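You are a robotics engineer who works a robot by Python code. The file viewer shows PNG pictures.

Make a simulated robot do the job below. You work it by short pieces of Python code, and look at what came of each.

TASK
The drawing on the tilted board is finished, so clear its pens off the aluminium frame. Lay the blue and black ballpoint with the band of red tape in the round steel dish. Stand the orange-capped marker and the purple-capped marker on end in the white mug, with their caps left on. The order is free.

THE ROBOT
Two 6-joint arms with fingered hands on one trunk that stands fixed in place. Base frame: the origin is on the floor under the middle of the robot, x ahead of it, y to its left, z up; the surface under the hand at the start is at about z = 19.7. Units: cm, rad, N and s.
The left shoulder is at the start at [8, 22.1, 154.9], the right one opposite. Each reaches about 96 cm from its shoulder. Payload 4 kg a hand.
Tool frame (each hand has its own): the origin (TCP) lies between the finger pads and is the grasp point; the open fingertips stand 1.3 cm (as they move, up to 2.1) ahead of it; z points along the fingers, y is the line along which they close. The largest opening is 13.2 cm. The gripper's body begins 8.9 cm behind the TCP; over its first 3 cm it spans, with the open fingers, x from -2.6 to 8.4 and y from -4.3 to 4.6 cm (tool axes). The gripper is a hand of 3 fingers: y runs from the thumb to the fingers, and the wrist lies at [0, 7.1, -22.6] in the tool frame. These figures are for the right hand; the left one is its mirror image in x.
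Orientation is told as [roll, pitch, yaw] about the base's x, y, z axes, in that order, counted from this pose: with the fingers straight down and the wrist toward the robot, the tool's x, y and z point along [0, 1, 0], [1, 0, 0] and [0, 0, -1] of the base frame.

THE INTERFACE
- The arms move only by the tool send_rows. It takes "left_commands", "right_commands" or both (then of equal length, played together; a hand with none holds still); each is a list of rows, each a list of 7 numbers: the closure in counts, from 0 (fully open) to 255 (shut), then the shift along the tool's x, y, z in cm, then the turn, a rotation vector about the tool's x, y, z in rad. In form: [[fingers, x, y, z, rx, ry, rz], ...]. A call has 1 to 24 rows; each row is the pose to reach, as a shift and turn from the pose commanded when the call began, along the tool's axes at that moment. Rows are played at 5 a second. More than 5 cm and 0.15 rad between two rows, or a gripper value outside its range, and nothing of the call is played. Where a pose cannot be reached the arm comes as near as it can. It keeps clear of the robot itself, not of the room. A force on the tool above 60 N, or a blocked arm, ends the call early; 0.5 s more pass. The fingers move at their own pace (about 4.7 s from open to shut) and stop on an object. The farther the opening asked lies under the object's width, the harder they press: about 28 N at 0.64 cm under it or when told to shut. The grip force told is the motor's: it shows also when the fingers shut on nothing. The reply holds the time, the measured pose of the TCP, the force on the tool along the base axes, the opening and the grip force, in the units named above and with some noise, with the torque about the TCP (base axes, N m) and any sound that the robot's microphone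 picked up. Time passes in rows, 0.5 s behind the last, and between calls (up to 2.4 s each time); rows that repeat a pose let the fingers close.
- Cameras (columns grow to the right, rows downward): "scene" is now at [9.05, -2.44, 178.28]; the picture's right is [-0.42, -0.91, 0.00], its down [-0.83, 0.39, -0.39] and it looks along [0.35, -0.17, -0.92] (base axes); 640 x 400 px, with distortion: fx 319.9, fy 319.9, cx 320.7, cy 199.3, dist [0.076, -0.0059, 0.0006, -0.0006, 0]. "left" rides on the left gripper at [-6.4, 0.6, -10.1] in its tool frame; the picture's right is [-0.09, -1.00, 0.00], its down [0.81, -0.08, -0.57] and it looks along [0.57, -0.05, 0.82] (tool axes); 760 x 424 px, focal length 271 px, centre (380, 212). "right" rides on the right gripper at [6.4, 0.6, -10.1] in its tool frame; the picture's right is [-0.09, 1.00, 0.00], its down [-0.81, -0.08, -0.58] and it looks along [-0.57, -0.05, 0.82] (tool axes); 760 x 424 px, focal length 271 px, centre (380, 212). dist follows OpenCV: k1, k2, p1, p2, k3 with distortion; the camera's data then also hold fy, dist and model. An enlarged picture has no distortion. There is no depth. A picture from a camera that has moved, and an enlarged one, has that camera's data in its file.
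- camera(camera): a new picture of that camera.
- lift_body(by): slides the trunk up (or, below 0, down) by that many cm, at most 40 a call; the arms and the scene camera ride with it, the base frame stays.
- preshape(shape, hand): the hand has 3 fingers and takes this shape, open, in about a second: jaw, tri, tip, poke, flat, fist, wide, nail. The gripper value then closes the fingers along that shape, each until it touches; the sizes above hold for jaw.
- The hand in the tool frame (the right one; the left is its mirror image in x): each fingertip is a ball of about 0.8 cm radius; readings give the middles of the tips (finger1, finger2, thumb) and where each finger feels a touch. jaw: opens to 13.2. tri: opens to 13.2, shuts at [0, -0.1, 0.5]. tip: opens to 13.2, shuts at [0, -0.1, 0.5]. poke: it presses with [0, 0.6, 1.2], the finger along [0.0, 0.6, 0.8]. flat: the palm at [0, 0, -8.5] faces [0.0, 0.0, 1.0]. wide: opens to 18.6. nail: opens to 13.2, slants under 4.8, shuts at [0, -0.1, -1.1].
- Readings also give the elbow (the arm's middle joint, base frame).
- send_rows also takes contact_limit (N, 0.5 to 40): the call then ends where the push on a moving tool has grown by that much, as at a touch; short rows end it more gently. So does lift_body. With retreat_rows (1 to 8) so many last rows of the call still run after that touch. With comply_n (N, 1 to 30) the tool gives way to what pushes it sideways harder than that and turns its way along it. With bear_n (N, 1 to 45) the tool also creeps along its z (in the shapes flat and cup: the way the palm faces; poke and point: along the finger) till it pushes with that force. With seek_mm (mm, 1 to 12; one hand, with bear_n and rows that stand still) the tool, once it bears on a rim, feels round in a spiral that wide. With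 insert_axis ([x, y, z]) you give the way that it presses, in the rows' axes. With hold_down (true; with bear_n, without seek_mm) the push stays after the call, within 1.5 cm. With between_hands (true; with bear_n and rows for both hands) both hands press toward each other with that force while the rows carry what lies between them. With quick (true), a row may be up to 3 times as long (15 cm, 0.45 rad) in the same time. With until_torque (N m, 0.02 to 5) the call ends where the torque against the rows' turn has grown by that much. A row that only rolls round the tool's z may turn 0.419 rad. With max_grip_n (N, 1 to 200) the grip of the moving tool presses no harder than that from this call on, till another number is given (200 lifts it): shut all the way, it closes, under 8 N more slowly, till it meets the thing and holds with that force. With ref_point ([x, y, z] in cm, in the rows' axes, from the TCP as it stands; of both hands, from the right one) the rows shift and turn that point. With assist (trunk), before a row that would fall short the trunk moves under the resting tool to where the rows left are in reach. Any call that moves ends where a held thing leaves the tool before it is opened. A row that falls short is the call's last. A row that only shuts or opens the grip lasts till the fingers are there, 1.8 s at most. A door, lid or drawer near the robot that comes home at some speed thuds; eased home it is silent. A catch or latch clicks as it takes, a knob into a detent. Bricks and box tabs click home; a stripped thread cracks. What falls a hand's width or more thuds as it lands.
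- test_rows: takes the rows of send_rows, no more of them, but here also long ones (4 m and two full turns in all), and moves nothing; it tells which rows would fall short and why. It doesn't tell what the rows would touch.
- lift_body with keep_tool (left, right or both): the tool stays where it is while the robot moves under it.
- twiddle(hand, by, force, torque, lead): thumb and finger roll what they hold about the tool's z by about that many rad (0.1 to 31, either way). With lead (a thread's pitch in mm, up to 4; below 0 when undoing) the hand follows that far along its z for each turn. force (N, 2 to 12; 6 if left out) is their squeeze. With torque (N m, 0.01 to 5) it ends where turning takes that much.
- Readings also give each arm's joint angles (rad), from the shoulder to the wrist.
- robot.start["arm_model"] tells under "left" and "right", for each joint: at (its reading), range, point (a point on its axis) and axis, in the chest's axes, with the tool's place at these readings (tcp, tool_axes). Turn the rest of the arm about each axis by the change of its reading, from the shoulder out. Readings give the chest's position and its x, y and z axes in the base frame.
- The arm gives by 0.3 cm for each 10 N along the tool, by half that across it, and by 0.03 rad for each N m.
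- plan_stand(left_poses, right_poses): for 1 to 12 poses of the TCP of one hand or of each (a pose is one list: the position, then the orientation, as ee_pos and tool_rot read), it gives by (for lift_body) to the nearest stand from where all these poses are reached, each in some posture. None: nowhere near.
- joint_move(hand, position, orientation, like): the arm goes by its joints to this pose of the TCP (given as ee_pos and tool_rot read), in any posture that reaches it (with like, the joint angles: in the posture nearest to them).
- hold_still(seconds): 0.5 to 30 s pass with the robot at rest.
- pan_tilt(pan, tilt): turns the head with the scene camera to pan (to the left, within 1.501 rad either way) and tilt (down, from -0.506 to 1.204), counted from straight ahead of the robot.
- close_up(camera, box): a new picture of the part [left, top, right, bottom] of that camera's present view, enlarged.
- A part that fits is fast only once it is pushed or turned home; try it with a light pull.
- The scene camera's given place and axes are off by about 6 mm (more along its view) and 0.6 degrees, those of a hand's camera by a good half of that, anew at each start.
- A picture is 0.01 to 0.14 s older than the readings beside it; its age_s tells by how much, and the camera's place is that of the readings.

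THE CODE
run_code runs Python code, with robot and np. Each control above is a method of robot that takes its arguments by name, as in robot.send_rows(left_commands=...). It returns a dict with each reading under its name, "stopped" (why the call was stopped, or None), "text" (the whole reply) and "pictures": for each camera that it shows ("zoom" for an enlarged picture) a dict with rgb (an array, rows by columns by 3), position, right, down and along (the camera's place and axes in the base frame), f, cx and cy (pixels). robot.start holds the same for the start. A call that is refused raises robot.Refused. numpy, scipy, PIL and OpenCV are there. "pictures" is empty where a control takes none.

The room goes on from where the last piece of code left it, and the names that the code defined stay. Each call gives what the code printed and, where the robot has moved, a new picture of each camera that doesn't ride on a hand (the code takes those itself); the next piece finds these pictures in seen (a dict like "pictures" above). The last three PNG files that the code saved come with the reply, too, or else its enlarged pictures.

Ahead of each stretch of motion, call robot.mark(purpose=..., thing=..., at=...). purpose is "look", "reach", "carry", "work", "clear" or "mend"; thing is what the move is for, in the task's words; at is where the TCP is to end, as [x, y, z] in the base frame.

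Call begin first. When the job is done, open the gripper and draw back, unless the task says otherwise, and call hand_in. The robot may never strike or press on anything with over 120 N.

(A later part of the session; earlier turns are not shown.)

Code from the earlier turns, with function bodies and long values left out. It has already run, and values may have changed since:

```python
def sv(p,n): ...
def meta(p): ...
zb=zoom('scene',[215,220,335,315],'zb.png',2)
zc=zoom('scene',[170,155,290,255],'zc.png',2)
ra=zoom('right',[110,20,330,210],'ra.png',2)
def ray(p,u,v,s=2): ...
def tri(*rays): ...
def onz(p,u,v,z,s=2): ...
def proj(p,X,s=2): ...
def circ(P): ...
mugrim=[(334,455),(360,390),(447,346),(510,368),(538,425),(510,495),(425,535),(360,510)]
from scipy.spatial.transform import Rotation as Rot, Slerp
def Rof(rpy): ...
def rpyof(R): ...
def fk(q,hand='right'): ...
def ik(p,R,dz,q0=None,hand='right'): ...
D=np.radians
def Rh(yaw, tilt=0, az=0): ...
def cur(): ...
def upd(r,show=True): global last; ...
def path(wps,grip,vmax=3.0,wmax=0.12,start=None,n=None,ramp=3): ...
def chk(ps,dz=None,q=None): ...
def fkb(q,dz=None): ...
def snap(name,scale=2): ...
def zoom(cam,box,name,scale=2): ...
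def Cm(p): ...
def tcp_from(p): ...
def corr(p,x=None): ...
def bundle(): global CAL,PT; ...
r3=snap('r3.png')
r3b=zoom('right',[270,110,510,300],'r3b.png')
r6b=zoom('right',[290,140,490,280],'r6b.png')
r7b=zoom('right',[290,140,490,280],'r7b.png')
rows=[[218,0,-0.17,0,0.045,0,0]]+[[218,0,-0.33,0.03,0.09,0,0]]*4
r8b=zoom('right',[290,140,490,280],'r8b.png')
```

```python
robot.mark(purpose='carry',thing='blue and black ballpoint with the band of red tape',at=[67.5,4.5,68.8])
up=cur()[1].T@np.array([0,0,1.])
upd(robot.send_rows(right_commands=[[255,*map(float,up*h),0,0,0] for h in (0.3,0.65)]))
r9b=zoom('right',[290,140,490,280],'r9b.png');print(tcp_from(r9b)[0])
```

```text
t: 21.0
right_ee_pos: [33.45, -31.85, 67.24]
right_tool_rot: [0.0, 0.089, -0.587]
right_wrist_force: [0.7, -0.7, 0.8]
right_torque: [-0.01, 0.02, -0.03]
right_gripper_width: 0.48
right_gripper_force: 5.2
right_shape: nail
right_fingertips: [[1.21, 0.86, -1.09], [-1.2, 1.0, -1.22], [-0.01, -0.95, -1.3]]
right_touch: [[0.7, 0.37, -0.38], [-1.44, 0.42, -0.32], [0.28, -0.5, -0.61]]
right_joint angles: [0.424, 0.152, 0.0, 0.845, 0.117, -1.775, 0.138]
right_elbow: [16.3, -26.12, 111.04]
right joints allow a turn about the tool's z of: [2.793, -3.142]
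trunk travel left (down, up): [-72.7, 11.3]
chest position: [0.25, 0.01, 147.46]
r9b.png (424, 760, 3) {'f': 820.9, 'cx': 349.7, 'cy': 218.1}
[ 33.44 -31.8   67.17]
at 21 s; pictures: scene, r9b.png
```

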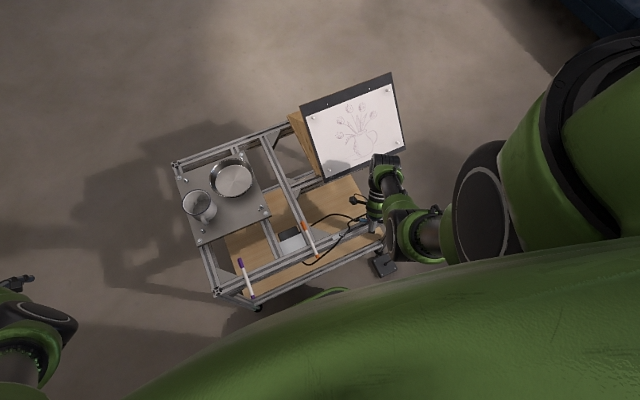

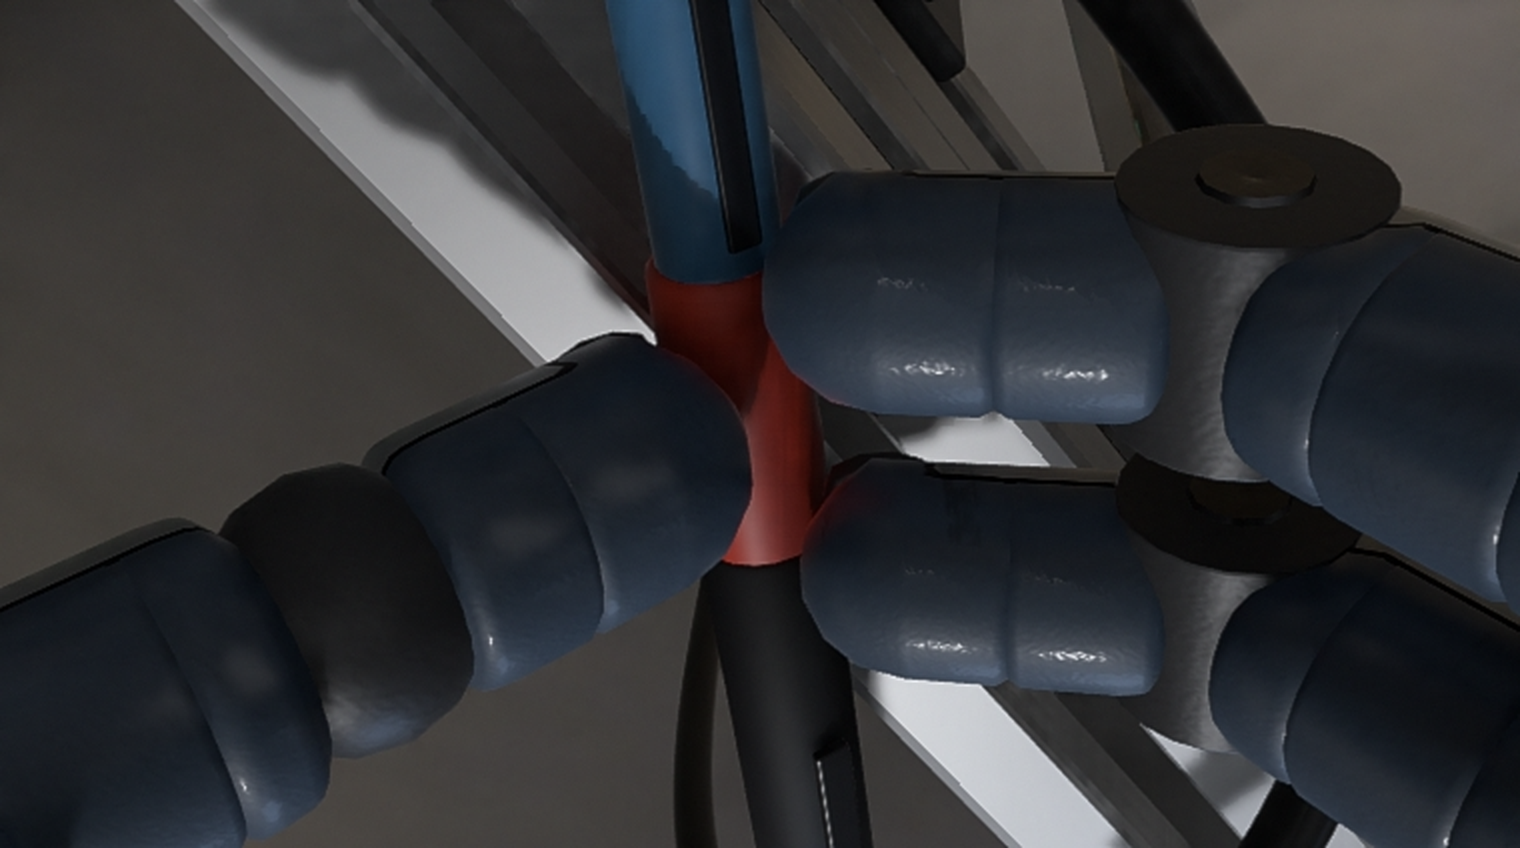

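```python
U=np.array([0.555,0.832,0]);G=np.array([33.75,-32.12,67.5])
def Rb(beta,yaw=-33.7): return Rh(yaw)@Rot.from_euler('x',-D(beta)).as_matrix()
Gs=G-4.5*U;Rg=Rb(42);print(Rg.T)
rows1,ps1=path([([33.2,-32.4,70],Rb(0)),([32.3,-33.2,72],Rb(10))],205,vmax=1.6,ramp=2)
rows1=[[205,0,0,0,0,0,0]]+rows1
rows2,ps2=path([(Gs-4.2*Rg[:,2],Rg)],205,start=ps1[-1],n=16)
rows3,ps3=path([(Gs,Rg)],205,start=ps2[-1],n=3)
chk(ps1+ps2[::3]+ps3)
def rel(ps,g):
    p0,Rs=cur();return [[g]+list(map(float,Rs.T@(p-p0)))+list(map(float,Rot.from_matrix(Rs.T@R).as_rotvec())) for p,R in ps]
print(robot.test_rows(right_commands=rel(ps1+ps2[::3]+ps3,205))['text'])
```

```text
[[ 0.55  0.83  0.  ]
 [ 0.62 -0.41  0.67]
 [ 0.56 -0.37 -0.74]]
[ 33.43 -31.94  67.89] [ -0.   4. -34.] [ 0.42  0.12  0.    0.91  0.12 -1.79  0.14] 0.0
[ 33.32 -32.19  69.17] [ -0.   2. -34.] [ 0.43  0.06  0.    1.04  0.11 -1.83  0.15] 0.0
[ 33.1  -32.52  70.41] [  0.  -2. -34.] [ 0.43 -0.01  0.    1.18  0.1  -1.83  0.15] 0.0
[ 32.61 -32.95  71.49] [  0.  -7. -34.] [ 0.44 -0.1   0.    1.33  0.08 -1.8   0.14] 0.0
[ 32.3 -33.2  72. ] [ -0. -10. -34.] [ 0.45 -0.14  0.    1.39  0.07 -1.77  0.14] 0.0
[ 32.22 -33.23  71.97] [  0. -11. -34.] [ 0.45 -0.15  0.    1.4   0.07 -1.76  0.14] 0.0
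[ 31.57 -33.44  71.7 ] [  0. -17. -34.] [ 0.45 -0.23  0.    1.47  0.05 -1.64  0.13] 0.0
[ 30.85 -33.67  71.41] [ -0. -24. -34.] [ 0.46 -0.31  0.    1.51  0.04 -1.49  0.12] 0.0
[ 30.12 -33.91  71.11] [  0. -31. -34.] [ 0.47 -0.38  0.    1.54  0.02 -1.33  0.12] 0.0
[ 29.4  -34.15  70.82] [  0. -37. -34.] [ 0.48 -0.43  0.    1.54  0.01 -1.15  0.11] 0.0
[ 28.91 -34.3   70.62] [  0. -42. -34.] [ 0.49 -0.47  0.    1.52 -0.   -1.02  0.1 ] 0.0
[ 29.5  -34.69  69.84] [  0. -42. -34.] [ 0.49 -0.44  0.    1.48 -0.   -1.01  0.09] 0.0
[ 30.67 -35.47  68.28] [ -0. -42. -34.] [ 0.5  -0.38  0.    1.39 -0.   -0.97  0.09] 0.0
[ 31.25 -35.86  67.5 ] [ -0. -42. -34.] [ 0.51 -0.35  0.    1.34 -0.   -0.95  0.08] 0.0
right hand would fall short: row 11, 12 (row 11: the arm would meet the robot's body; short by 0.8 cm and 0.122 rad; another posture of the arm reaches the last pose; with assist the robot looks for a place from which the rows are in reach)
right fingertips at the last pose, as now bent (base frame): [[32.0, -34.9, 69.0], [30.6, -36.9, 69.1], [30.1, -35.1, 67.9]]
at 21 s; pictures: scene
```

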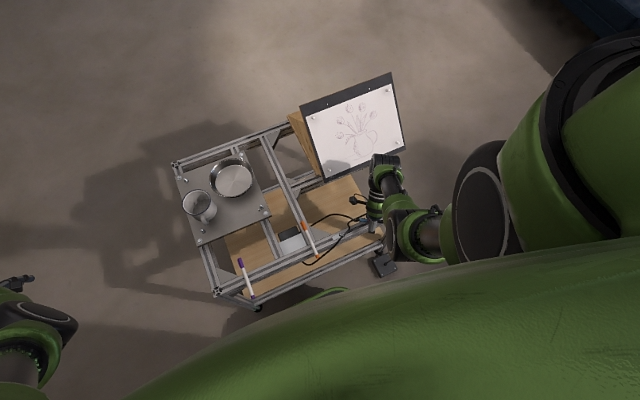

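```python
robot.mark(purpose='mend',thing='blue and black ballpoint with the band of red tape',at=[31.3,-35.8,67.5])
upd(robot.send_rows(right_commands=rows1),False)
upd(robot.preshape(shape='jaw',hand='right'),False)
Rg=Rb(34)
rows2,ps2=path([(Gs-4.0*Rg[:,2],Rg)],203,n=16)
t=robot.test_rows(right_commands=rows2)['text'];print(t)
if 'every row' in t: upd(robot.send_rows(right_commands=rows2))
r10=snap('r10.png');r10b=zoom('right',[270,90,510,280],'r10b.png');print(tcp_from(r10b)[0])
```

```text
every row is in reach
right fingertips at the last pose, as now bent (base frame): [[35.1, -37.1, 74.2], [33.9, -39.2, 74.3], [24.5, -31.4, 66.3]]
t: 28.2
right_ee_pos: [29.45, -34.69, 70.92]
right_tool_rot: [0.0, -0.601, -0.588]
right_wrist_force: [0.1, -0.2, -0.3]
right_torque: [0.0, 0.01, 0.02]
right_gripper_width: 2.7
right_gripper_force: 0.0
right_shape: jaw
right_fingertips: [[1.19, 2.2, 0.53], [-1.2, 2.07, 0.5], [0.01, -2.2, 0.45]]
right_joint angles: [0.52, -0.408, 0.0, 1.538, 0.009, -1.227, 0.063]
right_elbow: [-2.08, -16.36, 111.75]
right joints allow a turn about the tool's z of: [0.349, -0.349]
trunk travel left (down, up): [-72.7, 11.3]
chest position: [0.06, 0.19, 147.4]
r10b.png (424, 760, 3) {'f': 604.9, 'cx': 357.7, 'cy': 272.3}
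[ 29.43 -34.58  70.88]
at 28 s; pictures: scene, r10.png, r10b.png
```

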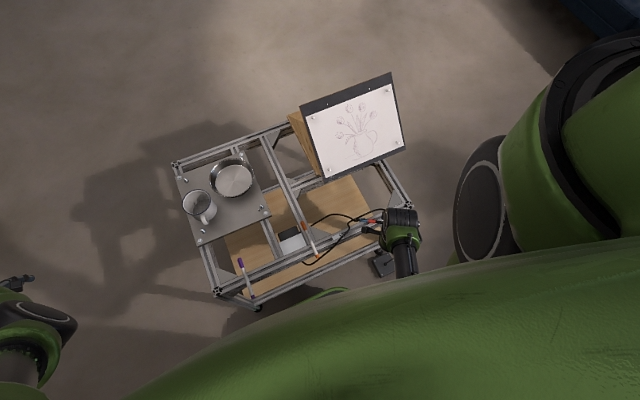

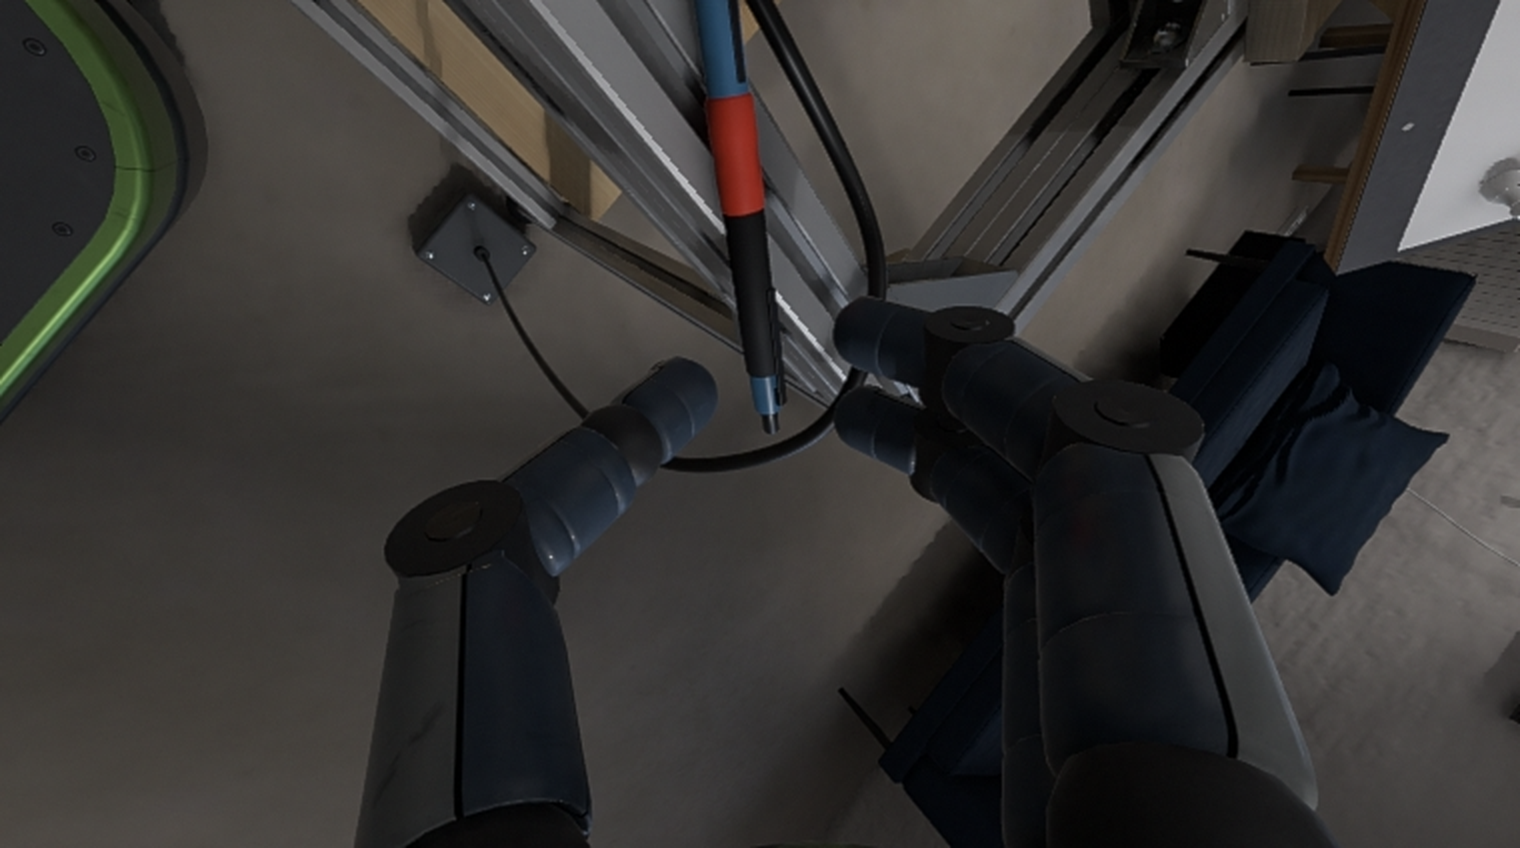

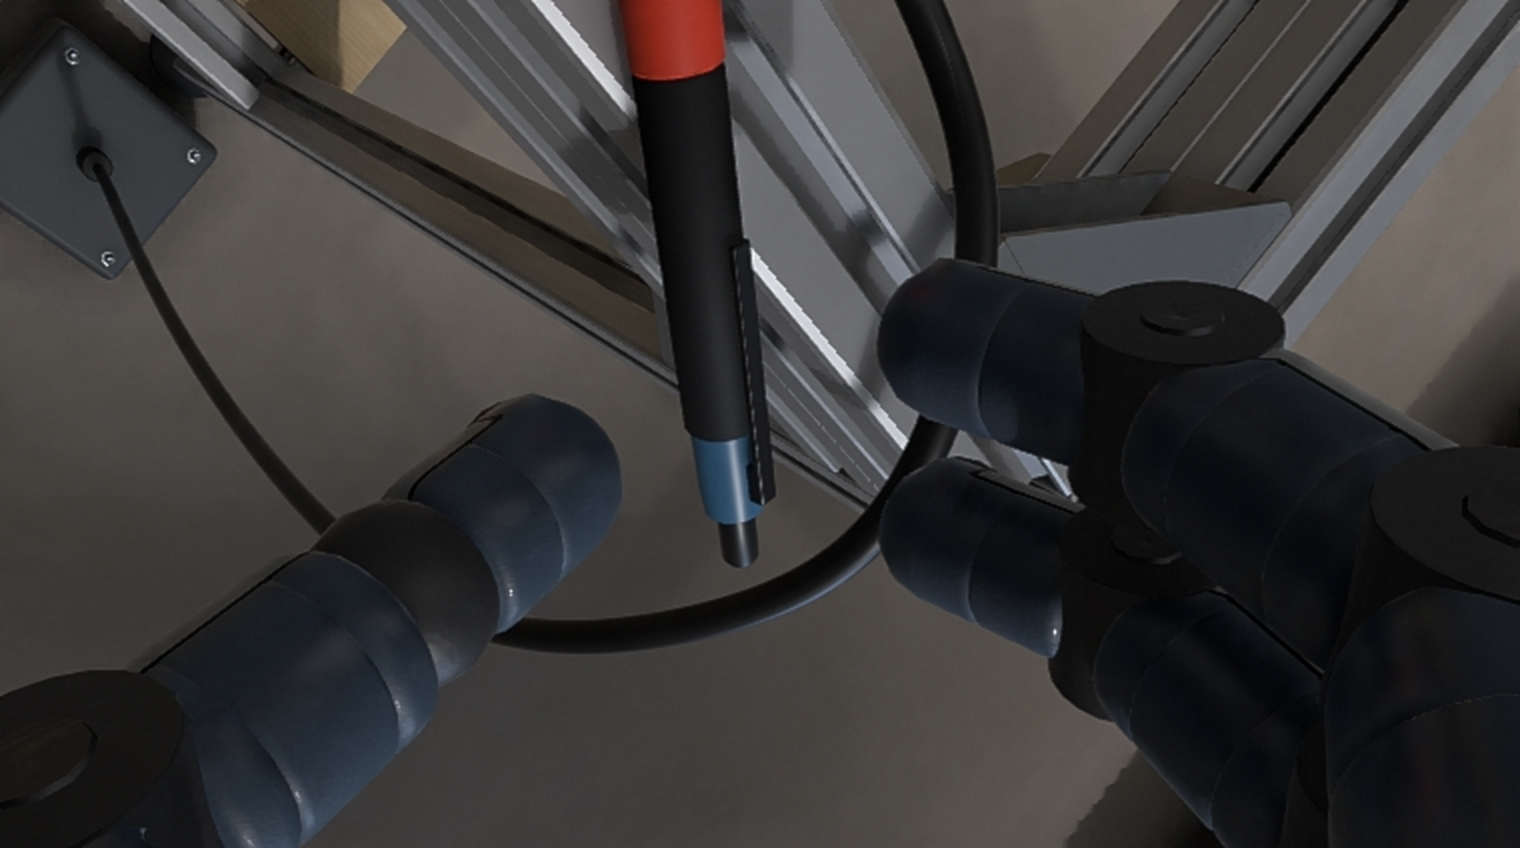

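```python
def toolray(p,u,v):
    a,R=tcp_from(p);o,d=ray(corr(p),u,v);return R.T@(o-a),R.T@d
def tool_on(p,u,v,ax,val):
    o,d=toolray(p,u,v);return o+d*(val-o[ax])/d[ax]
print('knuckle',tool_on(r10b,1183,322,0,2.1),tool_on(r10,1128,418,0,2.2),'thumb',tool_on(r10b,405,598,0,0),tool_on(r10,455,528,0,1.1))
print('tips',tool_on(r10b,953,335,0,1.2),tool_on(r10b,950,527,0,-1.2),tool_on(r10b,538,478,0,0))
# features along the pen from r3b
for n,uv in [('red1',(755,272)),('red2',(773,472)),('black end',(795,745))]: X=onz(corr(r3b),*uv,67.5);print(n,X,(X-G)@U)
X=onz(corr(r3b),803,627,68.2);print('clip',(X-G)@U)
a,R=tcp_from(r10b)
for z in (67.3,67.5,67.7):
  for n,p,uv in [('red1',r10,(729,98)),('red2',r10b,(678,68)),('black end',r10b,(722,425)),('end',r10b,(741,558))]:
    X=onz(corr(p),*uv,z);print(z,n,X,((X-G)@U).round(2),R.T@(X-a))
for uv in [(555,0),(910,435),(815,0),(950,200)]: print('rail',onz(corr(r10b),*uv,66.95))
print(tri(ray(corr(r10b),1287,204),ray(corr(ra),981,724)),tri(ray(corr(r10b),1005,240),ray(corr(ra),759,592)))
```

```text
knuckle [ 2.1   3.57 -1.45] [ 2.2   4.52 -4.65] thumb [ 0.   -3.21 -1.46] [ 1.1  -4.76 -4.61]
tips [1.2  2.09 0.51] [-1.2   2.13  0.7 ] [ 0.   -2.21  0.47]
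red1 [ 34.35 -31.21  67.5 ] 1.0904904500709522
red2 [ 32.94 -33.34  67.5 ] -1.4611208172296386
black end [ 30.36 -37.18  67.5 ] -6.094819267727526
clip -3.2505680029893536
67.3 red1 [ 34.03 -30.97  67.3 ] 1.11 [ 5.55 -0.52  3.98]
67.3 red2 [ 32.71 -33.05  67.3 ] -1.35 [ 3.09 -0.47  4.02]
67.3 black end [ 30.18 -36.97  67.3 ] -6.02 [-1.57 -0.41  4.06]
67.3 end [ 28.99 -38.9   67.3 ] -8.28 [-3.84 -0.34  4.11]
67.5 red1 [ 33.93 -30.89  67.5 ] 1.13 [ 5.57 -0.51  3.75]
67.5 red2 [ 32.64 -32.93  67.5 ] -1.29 [ 3.15 -0.46  3.78]
67.5 black end [ 30.16 -36.79  67.5 ] -5.88 [-1.44 -0.4   3.83]
67.5 end [ 28.98 -38.69  67.5 ] -8.11 [-3.67 -0.33  3.87]
67.7 red1 [ 33.84 -30.81  67.7 ] 1.14 [ 5.58 -0.49  3.52]
67.7 red2 [ 32.57 -32.82  67.7 ] -1.24 [ 3.2  -0.45  3.55]
67.7 black end [ 30.13 -36.62  67.7 ] -5.75 [-1.31 -0.38  3.59]
67.7 end [ 28.97 -38.48  67.7 ] -7.95 [-3.5  -0.32  3.64]
rail [ 32.2  -31.61  66.95]
rail [ 32.25 -40.51  66.95]
rail [ 34.73 -34.09  66.95]
rail [ 34.9  -37.96  66.95]
(array([ 40.7 , -44.89,  66.86]), [0.05, 0.05]) (array([ 35.23, -39.28,  67.12]), [0.06, 0.06])
at 28 s; pictures: none, as the robot has not moved
```

```python
rows=[[207,0.3,-0.15,0.5,0,0,0],[211,0.8,-0.33,1.4,0,0,-0.01],[213,1.05,-0.38,2.3,0,0,-0.015],[213,1.05,-0.38,3.0,0,0,-0.015],[213,1.05,-0.38,3.42,0,0,-0.015]]
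upd(robot.send_rows(right_commands=rows,contact_limit=3))
r11=snap('r11.png');r11b=zoom('right',[290,90,490,270],'r11b.png');print(tcp_from(r11b)[0])
```

```text
t: 30.2
right_ee_pos: [31.34, -34.85, 67.79]
right_tool_rot: [-0.016, -0.601, -0.572]
right_wrist_force: [0.3, -0.3, -0.3]
right_torque: [0.01, 0.04, -0.01]
right_gripper_width: 2.16
right_gripper_force: 0.0
right_shape: jaw
right_fingertips: [[1.26, 1.87, 0.51], [-1.23, 1.91, 0.44], [-0.07, -2.02, 0.35]]
right_joint angles: [0.464, -0.319, 0.0, 1.37, 0.0, -1.148, 0.115]
right_elbow: [0.76, -18.11, 110.67]
right joints allow a turn about the tool's z of: [2.793, -3.142]
trunk travel left (down, up): [-72.7, 11.3]
chest position: [0.08, 0.18, 147.4]
r11b.png (424, 760, 3) {'f': 638.5, 'cx': 356.4, 'cy': 287.4}
[ 31.38 -34.85  67.75]
at 30 s; pictures: scene, r11.png, r11b.png
```

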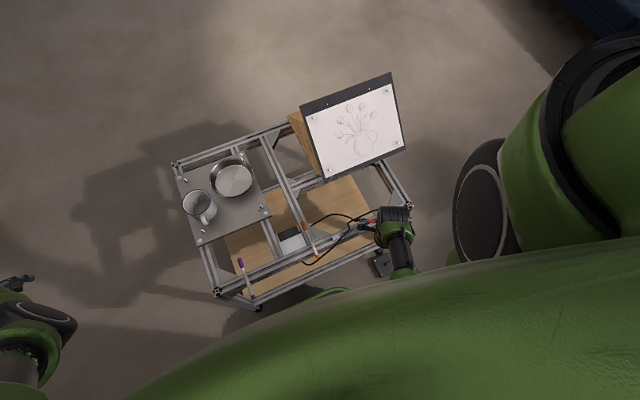

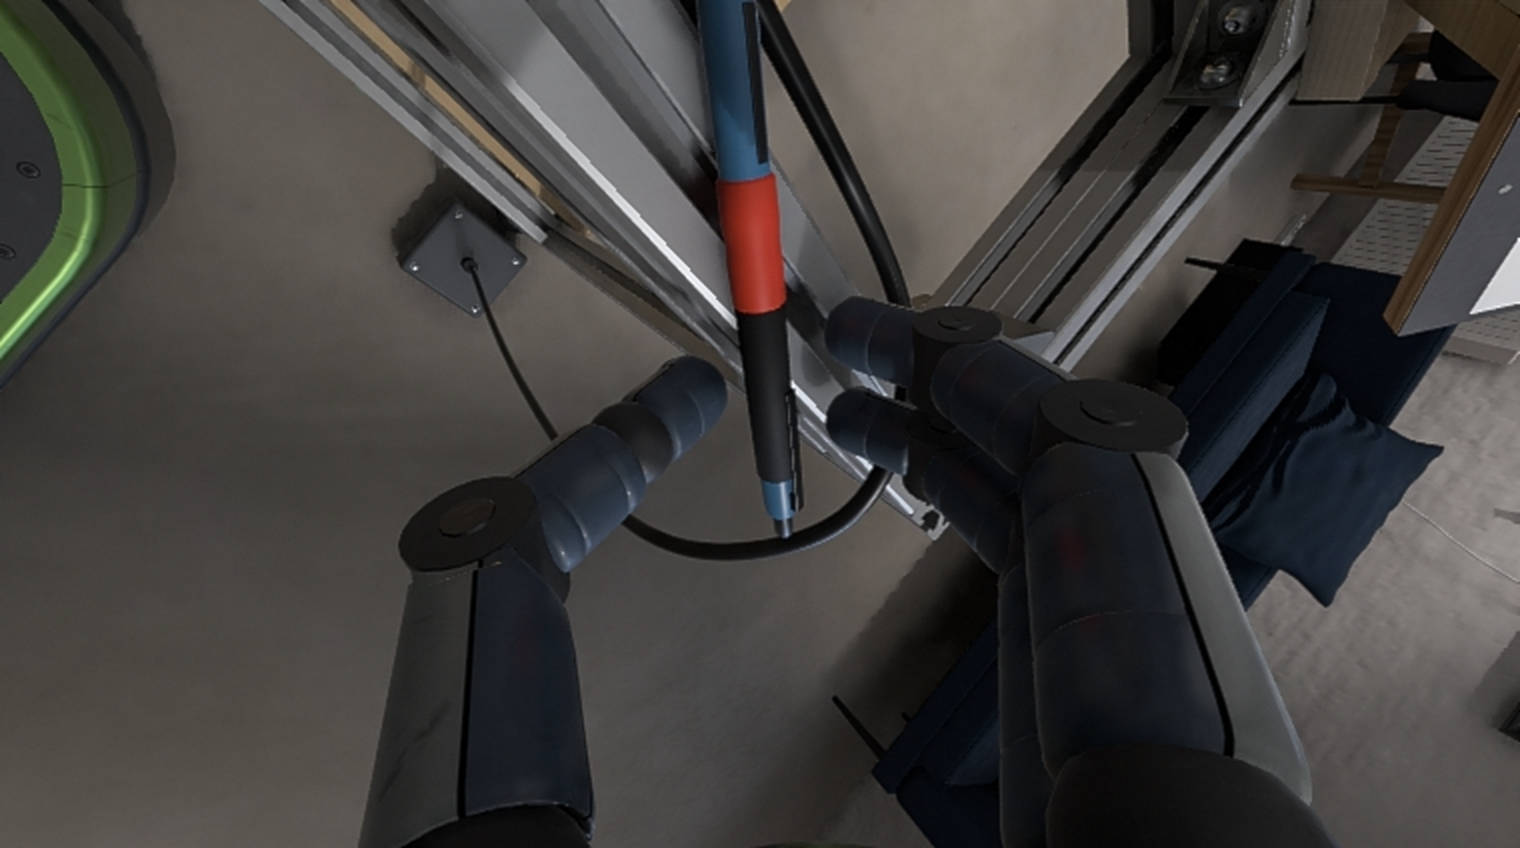

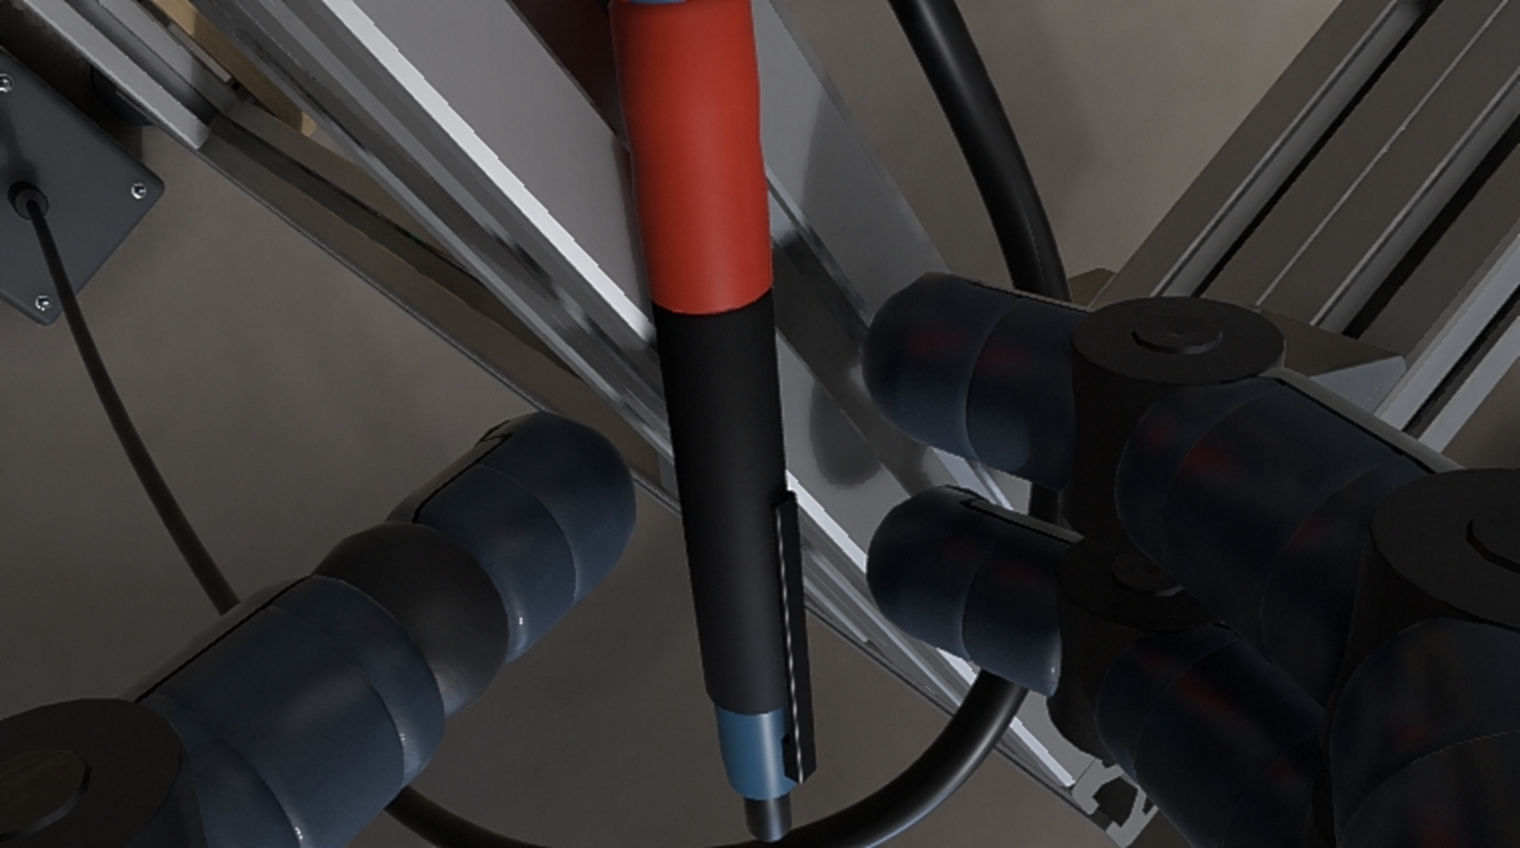

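```python
f3=[tool_on(r3b,755,272,2,1.0),tool_on(r3b,773,472,2,1.0),tool_on(r3b,795,745,2,1.0),tool_on(r3,799,598,2,1.0)]
print(np.array(f3),[round(f3[0][0]-f[0],2) for f in f3])
for z in (0,0.25,0.5,0.75):
    f=[tool_on(r11,747,178,2,z),tool_on(r11b,712,294,2,z),tool_on(r11b,750,690,2,z),tool_on(r11b,769,830,2,z)]
    print(z,[round(f[0][0]-g[0],2) for g in f],[round(g[1],2) for g in f],[round(g[0],2) for g in f])
# widths of the black barrel just behind the band
print(np.linalg.norm(tool_on(r3b,728,495,2,1.0)-tool_on(r3b,819,488,2,1.0)),[np.linalg.norm(tool_on(r11b,654,322,2,z)-tool_on(r11b,773,312,2,z)).round(3) for z in (0,.5,1)])
a,R=tcp_from(r11b);print(R.T@(onz(corr(r11b),712,294,67.45)-a))
X,e=tri(ray(corr(r11b),750,690),ray(corr(r10b),722,425));print(X,e,R.T@(X-a))
```

```text
[[ 0.86  0.15  1.  ]
 [-1.69  0.16  1.  ]
 [-6.32  0.14  1.  ]
 [-8.44  0.12  1.  ]] [np.float64(0.0), np.float64(2.55), np.float64(7.18), np.float64(9.3)]
0 [np.float64(0.0), np.float64(2.37), np.float64(6.79), np.float64(8.89)] [np.float64(-0.14), np.float64(-0.14), np.float64(-0.16), np.float64(-0.11)] [np.float64(4.59), np.float64(2.21), np.float64(-2.2), np.float64(-4.31)]
0.25 [np.float64(0.0), np.float64(2.43), np.float64(6.96), np.float64(9.11)] [np.float64(-0.15), np.float64(-0.15), np.float64(-0.17), np.float64(-0.12)] [np.float64(4.54), np.float64(2.11), np.float64(-2.42), np.float64(-4.57)]
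0.5 [np.float64(0.0), np.float64(2.49), np.float64(7.12), np.float64(9.33)] [np.float64(-0.16), np.float64(-0.16), np.float64(-0.18), np.float64(-0.13)] [np.float64(4.49), np.float64(2.01), np.float64(-2.63), np.float64(-4.83)]
0.75 [np.float64(0.0), np.float64(2.55), np.float64(7.29), np.float64(9.54)] [np.float64(-0.17), np.float64(-0.17), np.float64(-0.2), np.float64(-0.14)] [np.float64(4.45), np.float64(1.9), np.float64(-2.84), np.float64(-5.1)]
1.061002137357627 [np.float64(1.029), np.float64(1.079), np.float64(1.129)]
[ 2.12 -0.15  0.24]
[ 30.08 -36.47  67.83] [0.03, 0.03] [-2.07 -0.13 -0.16]
at 30 s; pictures: none, as the robot has not moved
```

```python
upd(robot.send_rows(right_commands=[[220,0,-0.16,0.05,0,0,0],[255,0,-0.16,0.05,0,0,0],[255,0,-0.16,0.05,0,0,0]],max_grip_n=5))
r12b=zoom('right',[290,90,490,270],'r12b.png');print(tcp_from(r12b)[0])
```

```text
t: 31.7
right_ee_pos: [31.17, -34.85, 67.66]
right_tool_rot: [-0.015, -0.602, -0.571]
right_wrist_force: [0.6, -0.2, 1.6]
right_mean force: [0.03, 0.21, 0.57]
right_torque: [0.01, -0.01, 0.01]
right_gripper_width: 0.56
right_gripper_force: 5.0
right_shape: jaw
right_fingertips: [[1.21, 1.04, 0.58], [-1.24, 1.09, 0.54], [-0.04, -1.23, 0.34]]
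right_touch: [[1.12, 0.71, 0.56], [-1.25, 0.49, 0.35], [-0.02, -0.51, 0.21]]
right_joint angles: [0.464, -0.323, 0.0, 1.37, 0.0, -1.145, 0.115]
right_elbow: [0.45, -18.59, 110.69]
right joints allow a turn about the tool's z of: [2.793, -3.142]
trunk travel left (down, up): [-72.7, 11.3]
chest position: [0.06, 0.2, 147.4]
r12b.png (424, 760, 3) {'f': 638.5, 'cx': 356.4, 'cy': 287.4}
[ 31.2  -34.58  67.76]
at 32 s; pictures: scene, r12b.png
```

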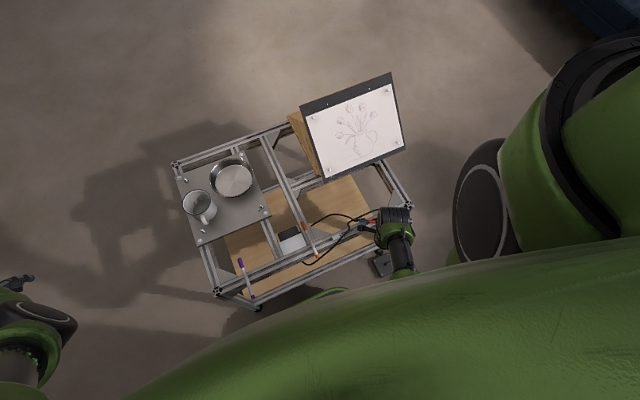

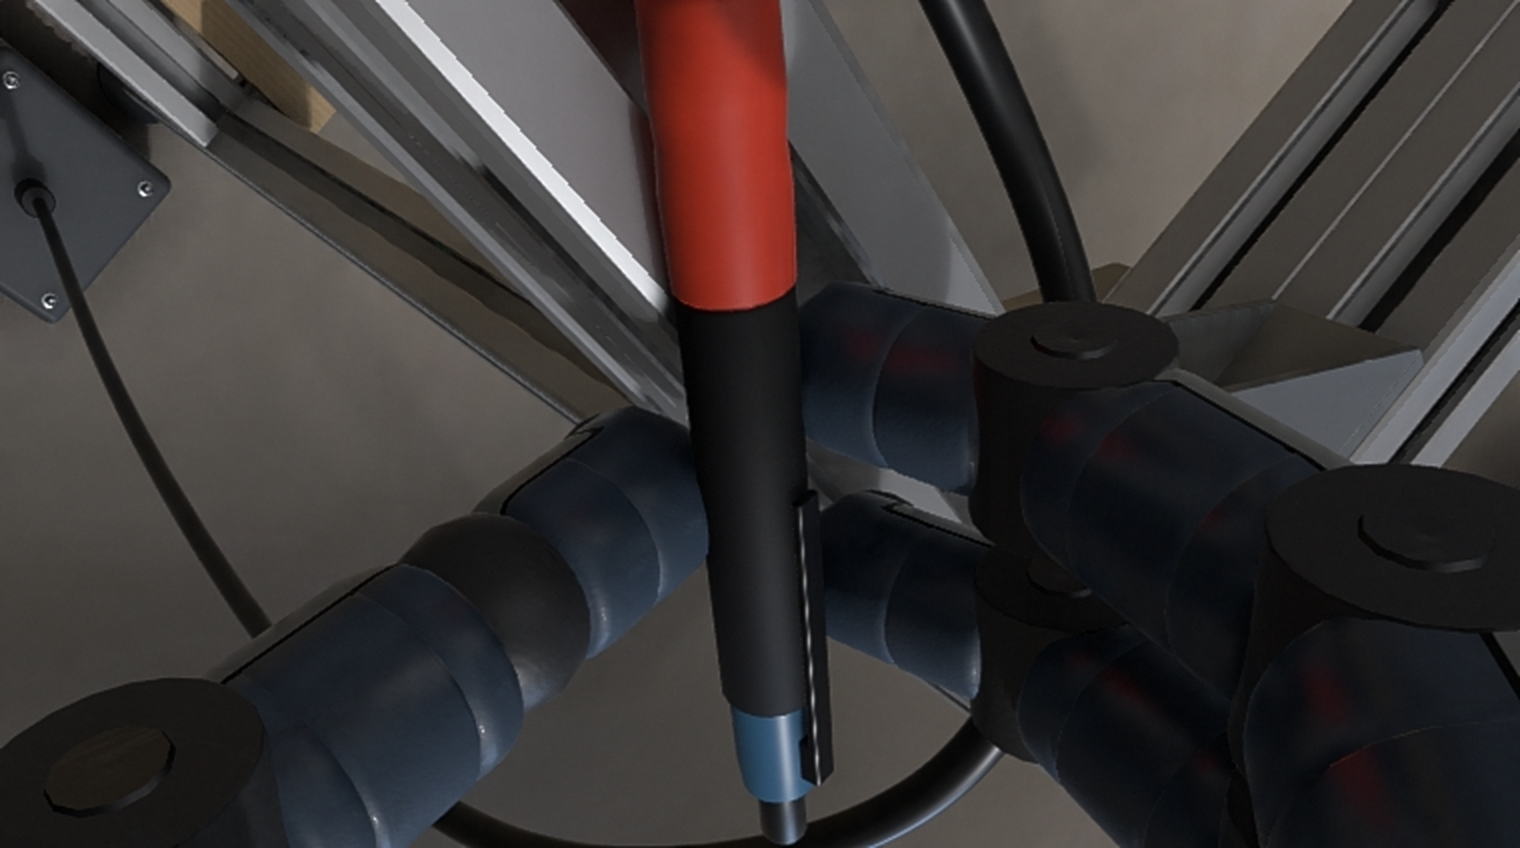

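```python
robot.mark(purpose='carry',thing='blue and black ballpoint with the band of red tape',at=[67.5,4.5,70])
up=cur()[1].T@np.array([0,0,1.])
upd(robot.send_rows(right_commands=[[255,*map(float,up*h),0,0,0] for h in (0.3,0.65)]))
r13b=zoom('right',[290,90,490,270],'r13b.png');print(tcp_from(r13b)[0])
```

```text
t: 32.7
right_ee_pos: [31.18, -34.64, 68.38]
right_tool_rot: [-0.015, -0.602, -0.571]
right_wrist_force: [0.7, -0.6, 0.6]
right_torque: [-0.01, 0.04, 0.01]
right_gripper_width: 0.53
right_gripper_force: 4.5
right_shape: jaw
right_fingertips: [[1.21, 1.04, 0.58], [-1.24, 1.09, 0.54], [-0.04, -1.23, 0.34]]
right_touch: [[1.02, 0.49, 0.32], [-1.24, 0.51, 0.32], [0.0, -0.49, 0.24]]
right_joint angles: [0.461, -0.335, 0.0, 1.401, 0.002, -1.166, 0.119]
right_elbow: [0.06, -18.2, 110.78]
right joints allow a turn about the tool's z of: [2.269, -2.967]
trunk travel left (down, up): [-72.7, 11.3]
chest position: [0.06, 0.19, 147.4]
r13b.png (424, 760, 3) {'f': 638.5, 'cx': 356.4, 'cy': 287.4}
[ 31.1  -34.6   68.41]
at 33 s; pictures: scene, r13b.png
```

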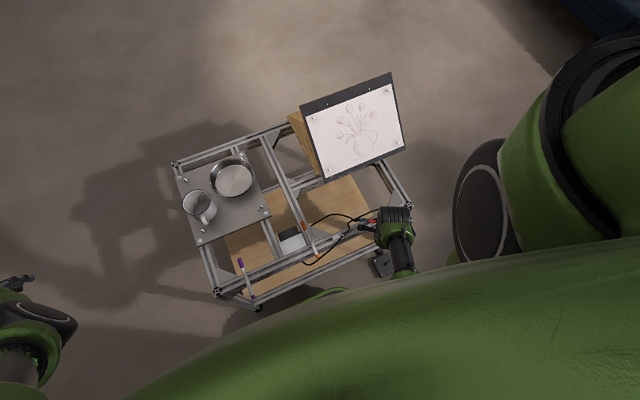

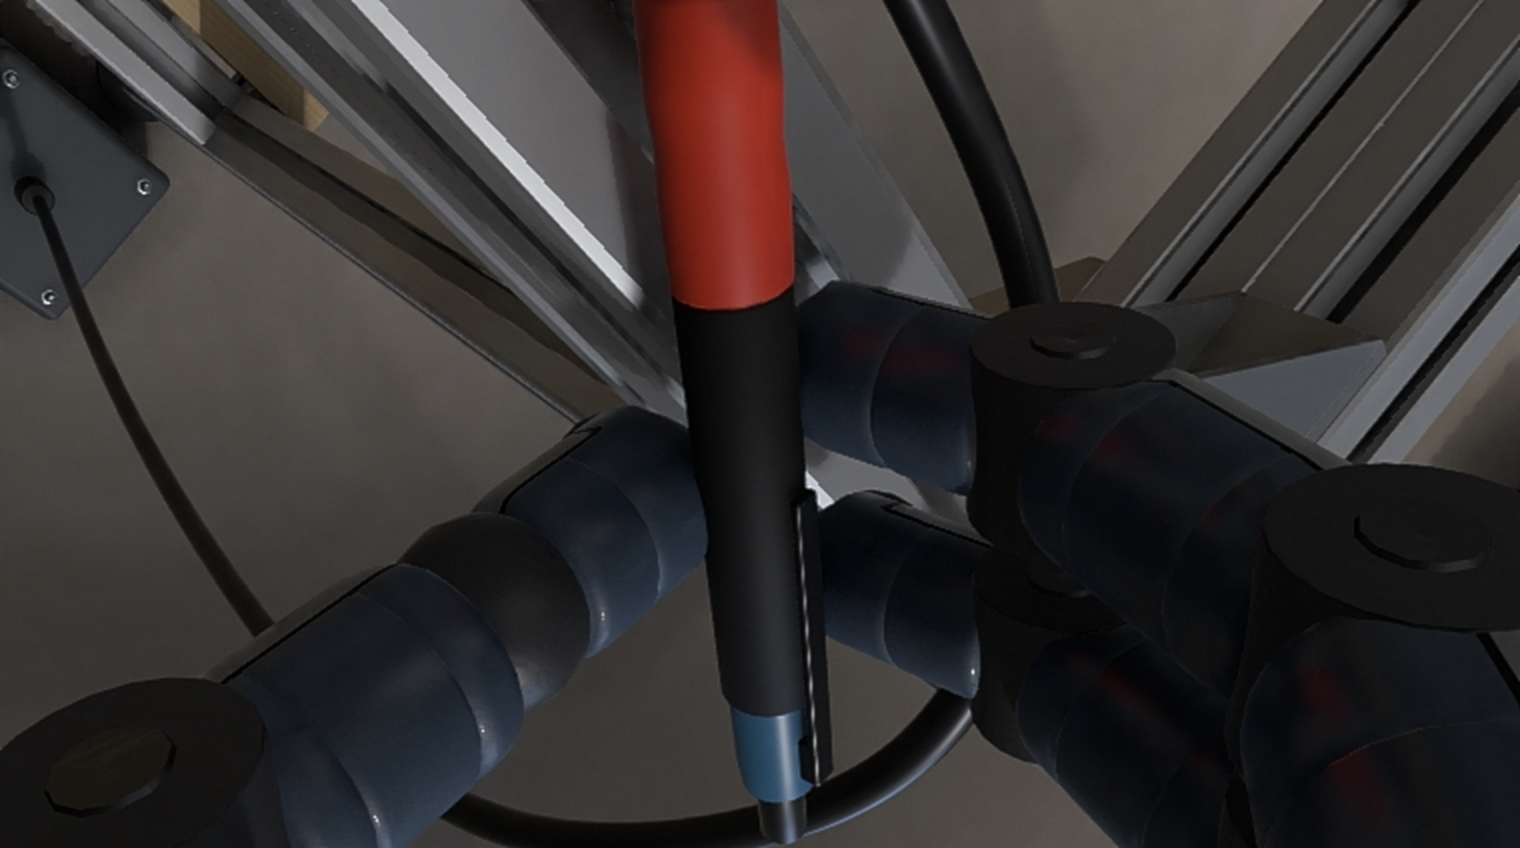

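```python
zcc=corr(zc)
for z in (68,68.5): print('dish floor',circ([onz(zcc,*q,z) for q in [(570,290),(838,262),(700,155),(600,205),(800,185),(620,378),(700,397),(800,345)]]))
for z in (76,77): print('mug',z,circ([onz(zcc,*q,z) for q in mugrim]))
for n,uv in [('or cap',(873,68)),('or capend',(906,141)),('or end',(1000,360)),('pu cap',(383,360)),('pu capend',(412,439)),('pu end',(497,675))]: print(n,onz(corr(zb),*uv,67.55))
p,R=cur()
rows,ps=path([(p+[0.6,0.3,3.5],Rb(30,-34)),([40,-22,80.5],Rb(15,-58)),([65.0,4.9,90],Rh(-100))],255,vmax=3.2)
print(len(rows));chk(ps)
print(robot.test_rows(right_commands=rows)['text'])
```

```text
dish floor (array([67.25,  5.22]), np.float64(6.29), np.float64(0.07))
dish floor (array([66.99,  5.19]), np.float64(6.26), np.float64(0.07))
mug 76 (array([60.44, 17.62]), np.float64(4.29), np.float64(0.03))
mug 77 (array([59.94, 17.43]), np.float64(4.25), np.float64(0.03))
or cap [ 43.35 -10.53  67.55]
or capend [ 39.82 -10.49  67.55]
or end [ 29.74 -10.2   67.55]
pu cap [40.43 12.67 67.55]
pu capend [36.91 12.7  67.55]
pu end [26.88 12.84 67.55]
21
[ 31.3  -34.61  69.41] [ -1. -33. -33.] [ 0.46 -0.34  0.    1.45  0.01 -1.23  0.12] 0.0
[ 31.66 -34.41  71.45] [ -0. -31. -34.] [ 0.45 -0.34  0.    1.53  0.02 -1.35  0.13] 0.0
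[ 32.78 -33.24  74.07] [  1. -26. -37.] [ 0.4  -0.32  0.    1.61  0.06 -1.52  0.22] 0.0
[ 34.16 -31.15  75.91] [  1. -23. -41.] [ 0.31 -0.29  0.    1.65  0.12 -1.63  0.38] 0.0
[ 35.6  -28.78  77.33] [  1. -21. -45.] [ 0.22 -0.26  0.    1.67  0.19 -1.69  0.55] 0.0
[ 37.1  -26.32  78.54] [  1. -18. -49.] [ 0.14 -0.22  0.    1.68  0.25 -1.73  0.72] 0.0
[ 38.68 -23.86  79.64] [  0. -16. -54.] [ 0.07 -0.18  0.    1.67  0.32 -1.75  0.89] 0.0
[ 40.39 -21.5   80.75] [ -0. -15. -59.] [ 0.01 -0.13  0.    1.65  0.38 -1.76  1.05] 0.0
[ 42.18 -19.2   81.86] [ -0. -13. -64.] [-0.04 -0.08  0.    1.63  0.43 -1.75  1.19] 0.0
[ 44.02 -16.92  82.93] [ -0. -11. -68.] [-0.08 -0.02  0.    1.61  0.48 -1.73  1.32] 0.0
[ 45.9  -14.65  83.97] [ -0. -10. -72.] [-0.12  0.03  0.    1.58  0.52 -1.7   1.42] 0.0
[ 47.84 -12.41  84.95] [ -0.  -9. -76.] [-0.15  0.08  0.    1.54  0.54 -1.67  1.52] 0.0
[ 49.82 -10.18  85.88] [ -0.  -8. -79.] [-0.19  0.14  0.    1.49  0.57 -1.63  1.6 ] 0.0
[51.85 -7.97 86.73] [ -0.  -7. -82.] [-0.21  0.2   0.    1.44  0.58 -1.59  1.67] 0.0
[53.93 -5.78 87.51] [  0.  -5. -85.] [-0.24  0.26  0.    1.38  0.6  -1.54  1.74] 0.0
[56.05 -3.6  88.21] [  0.  -4. -88.] [-0.27  0.32  0.    1.31  0.6  -1.48  1.79] 0.0
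[58.22 -1.44 88.81] [  0.  -3. -91.] [-0.29  0.39  0.    1.22  0.61 -1.42  1.84] 0.0
[60.44  0.69 89.32] [  0.  -2. -94.] [-0.31  0.46  0.    1.12  0.62 -1.35  1.88] 0.0
[62.7   2.81 89.71] [  0.  -1. -97.] [-0.33  0.55  0.    0.99  0.63 -1.27  1.91] 0.0
[64.23  4.21 89.92] [  0.  -0. -99.] [-0.34  0.61  0.    0.89  0.64 -1.2   1.92] 0.0
[65.   4.9 90. ] [   0.    0. -100.] [-0.35  0.64  0.    0.83  0.65 -1.17  1.92] 0.0
every row is in reach
right fingertips at the last pose, as now bent (base frame): [[66.0, 3.5, 89.5], [63.6, 3.9, 89.6], [65.2, 5.9, 89.7]]
at 33 s; pictures: scene
```

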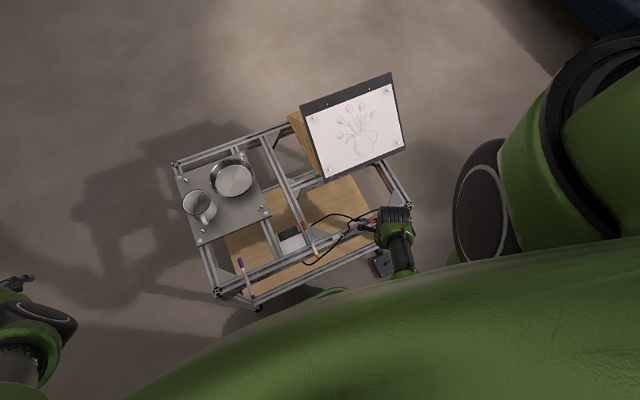

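```python
robot.mark(purpose='carry',thing='blue and black ballpoint with the band of red tape',at=[65,5.6,70])
rows,ps=path([(p+[0.6,0.3,3.5],Rb(30,-34)),([39.5,-22,79],Rb(15,-58)),([65.0,5.6,87],Rh(-100))],255,vmax=3.2)
t=robot.test_rows(right_commands=rows)['text'];print(t)
if 'every row' in t: upd(robot.send_rows(right_commands=rows))
r14=snap('r14.png');r14b=zoom('right',[130,0,540,300],'r14b.png');print(tcp_from(r14b)[0])
```

```text
every row is in reach
right fingertips at the last pose, as now bent (base frame): [[66.0, 4.2, 86.5], [63.6, 4.6, 86.6], [65.2, 6.7, 86.7]]
t: 34.3
right_ee_pos: [37.18, -25.77, 77.53]
right_tool_rot: [0.006, -0.314, -0.877]
right_wrist_force: [0.5, 0.2, -0.7]
right_torque: [-0.01, -0.05, 0.0]
right_gripper_width: 0.0
right_gripper_force: 2.7
right_shape: jaw
right_fingertips: [[1.19, 0.43, 0.36], [-1.2, 0.41, 0.48], [-0.03, -0.52, 0.31]]
right_joint angles: [0.127, -0.216, 0.0, 1.641, 0.267, -1.702, 0.742]
right_elbow: [4.04, -21.72, 109.78]
right joints allow a turn about the tool's z of: [1.92, -3.84]
trunk travel left (down, up): [-72.7, 11.3]
chest position: [0.3, 0.13, 147.36]
heard: thud
stopped in row 7 (right hand): the held thing left the tool; the commanded pose is now the measured one
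r14b.png (424, 760, 3) {'f': 383.1, 'cx': 443.6, 'cy': 299.6}
[ 37.13 -25.58  77.58]
at 35 s; pictures: scene, r14.png, r14b.png
```

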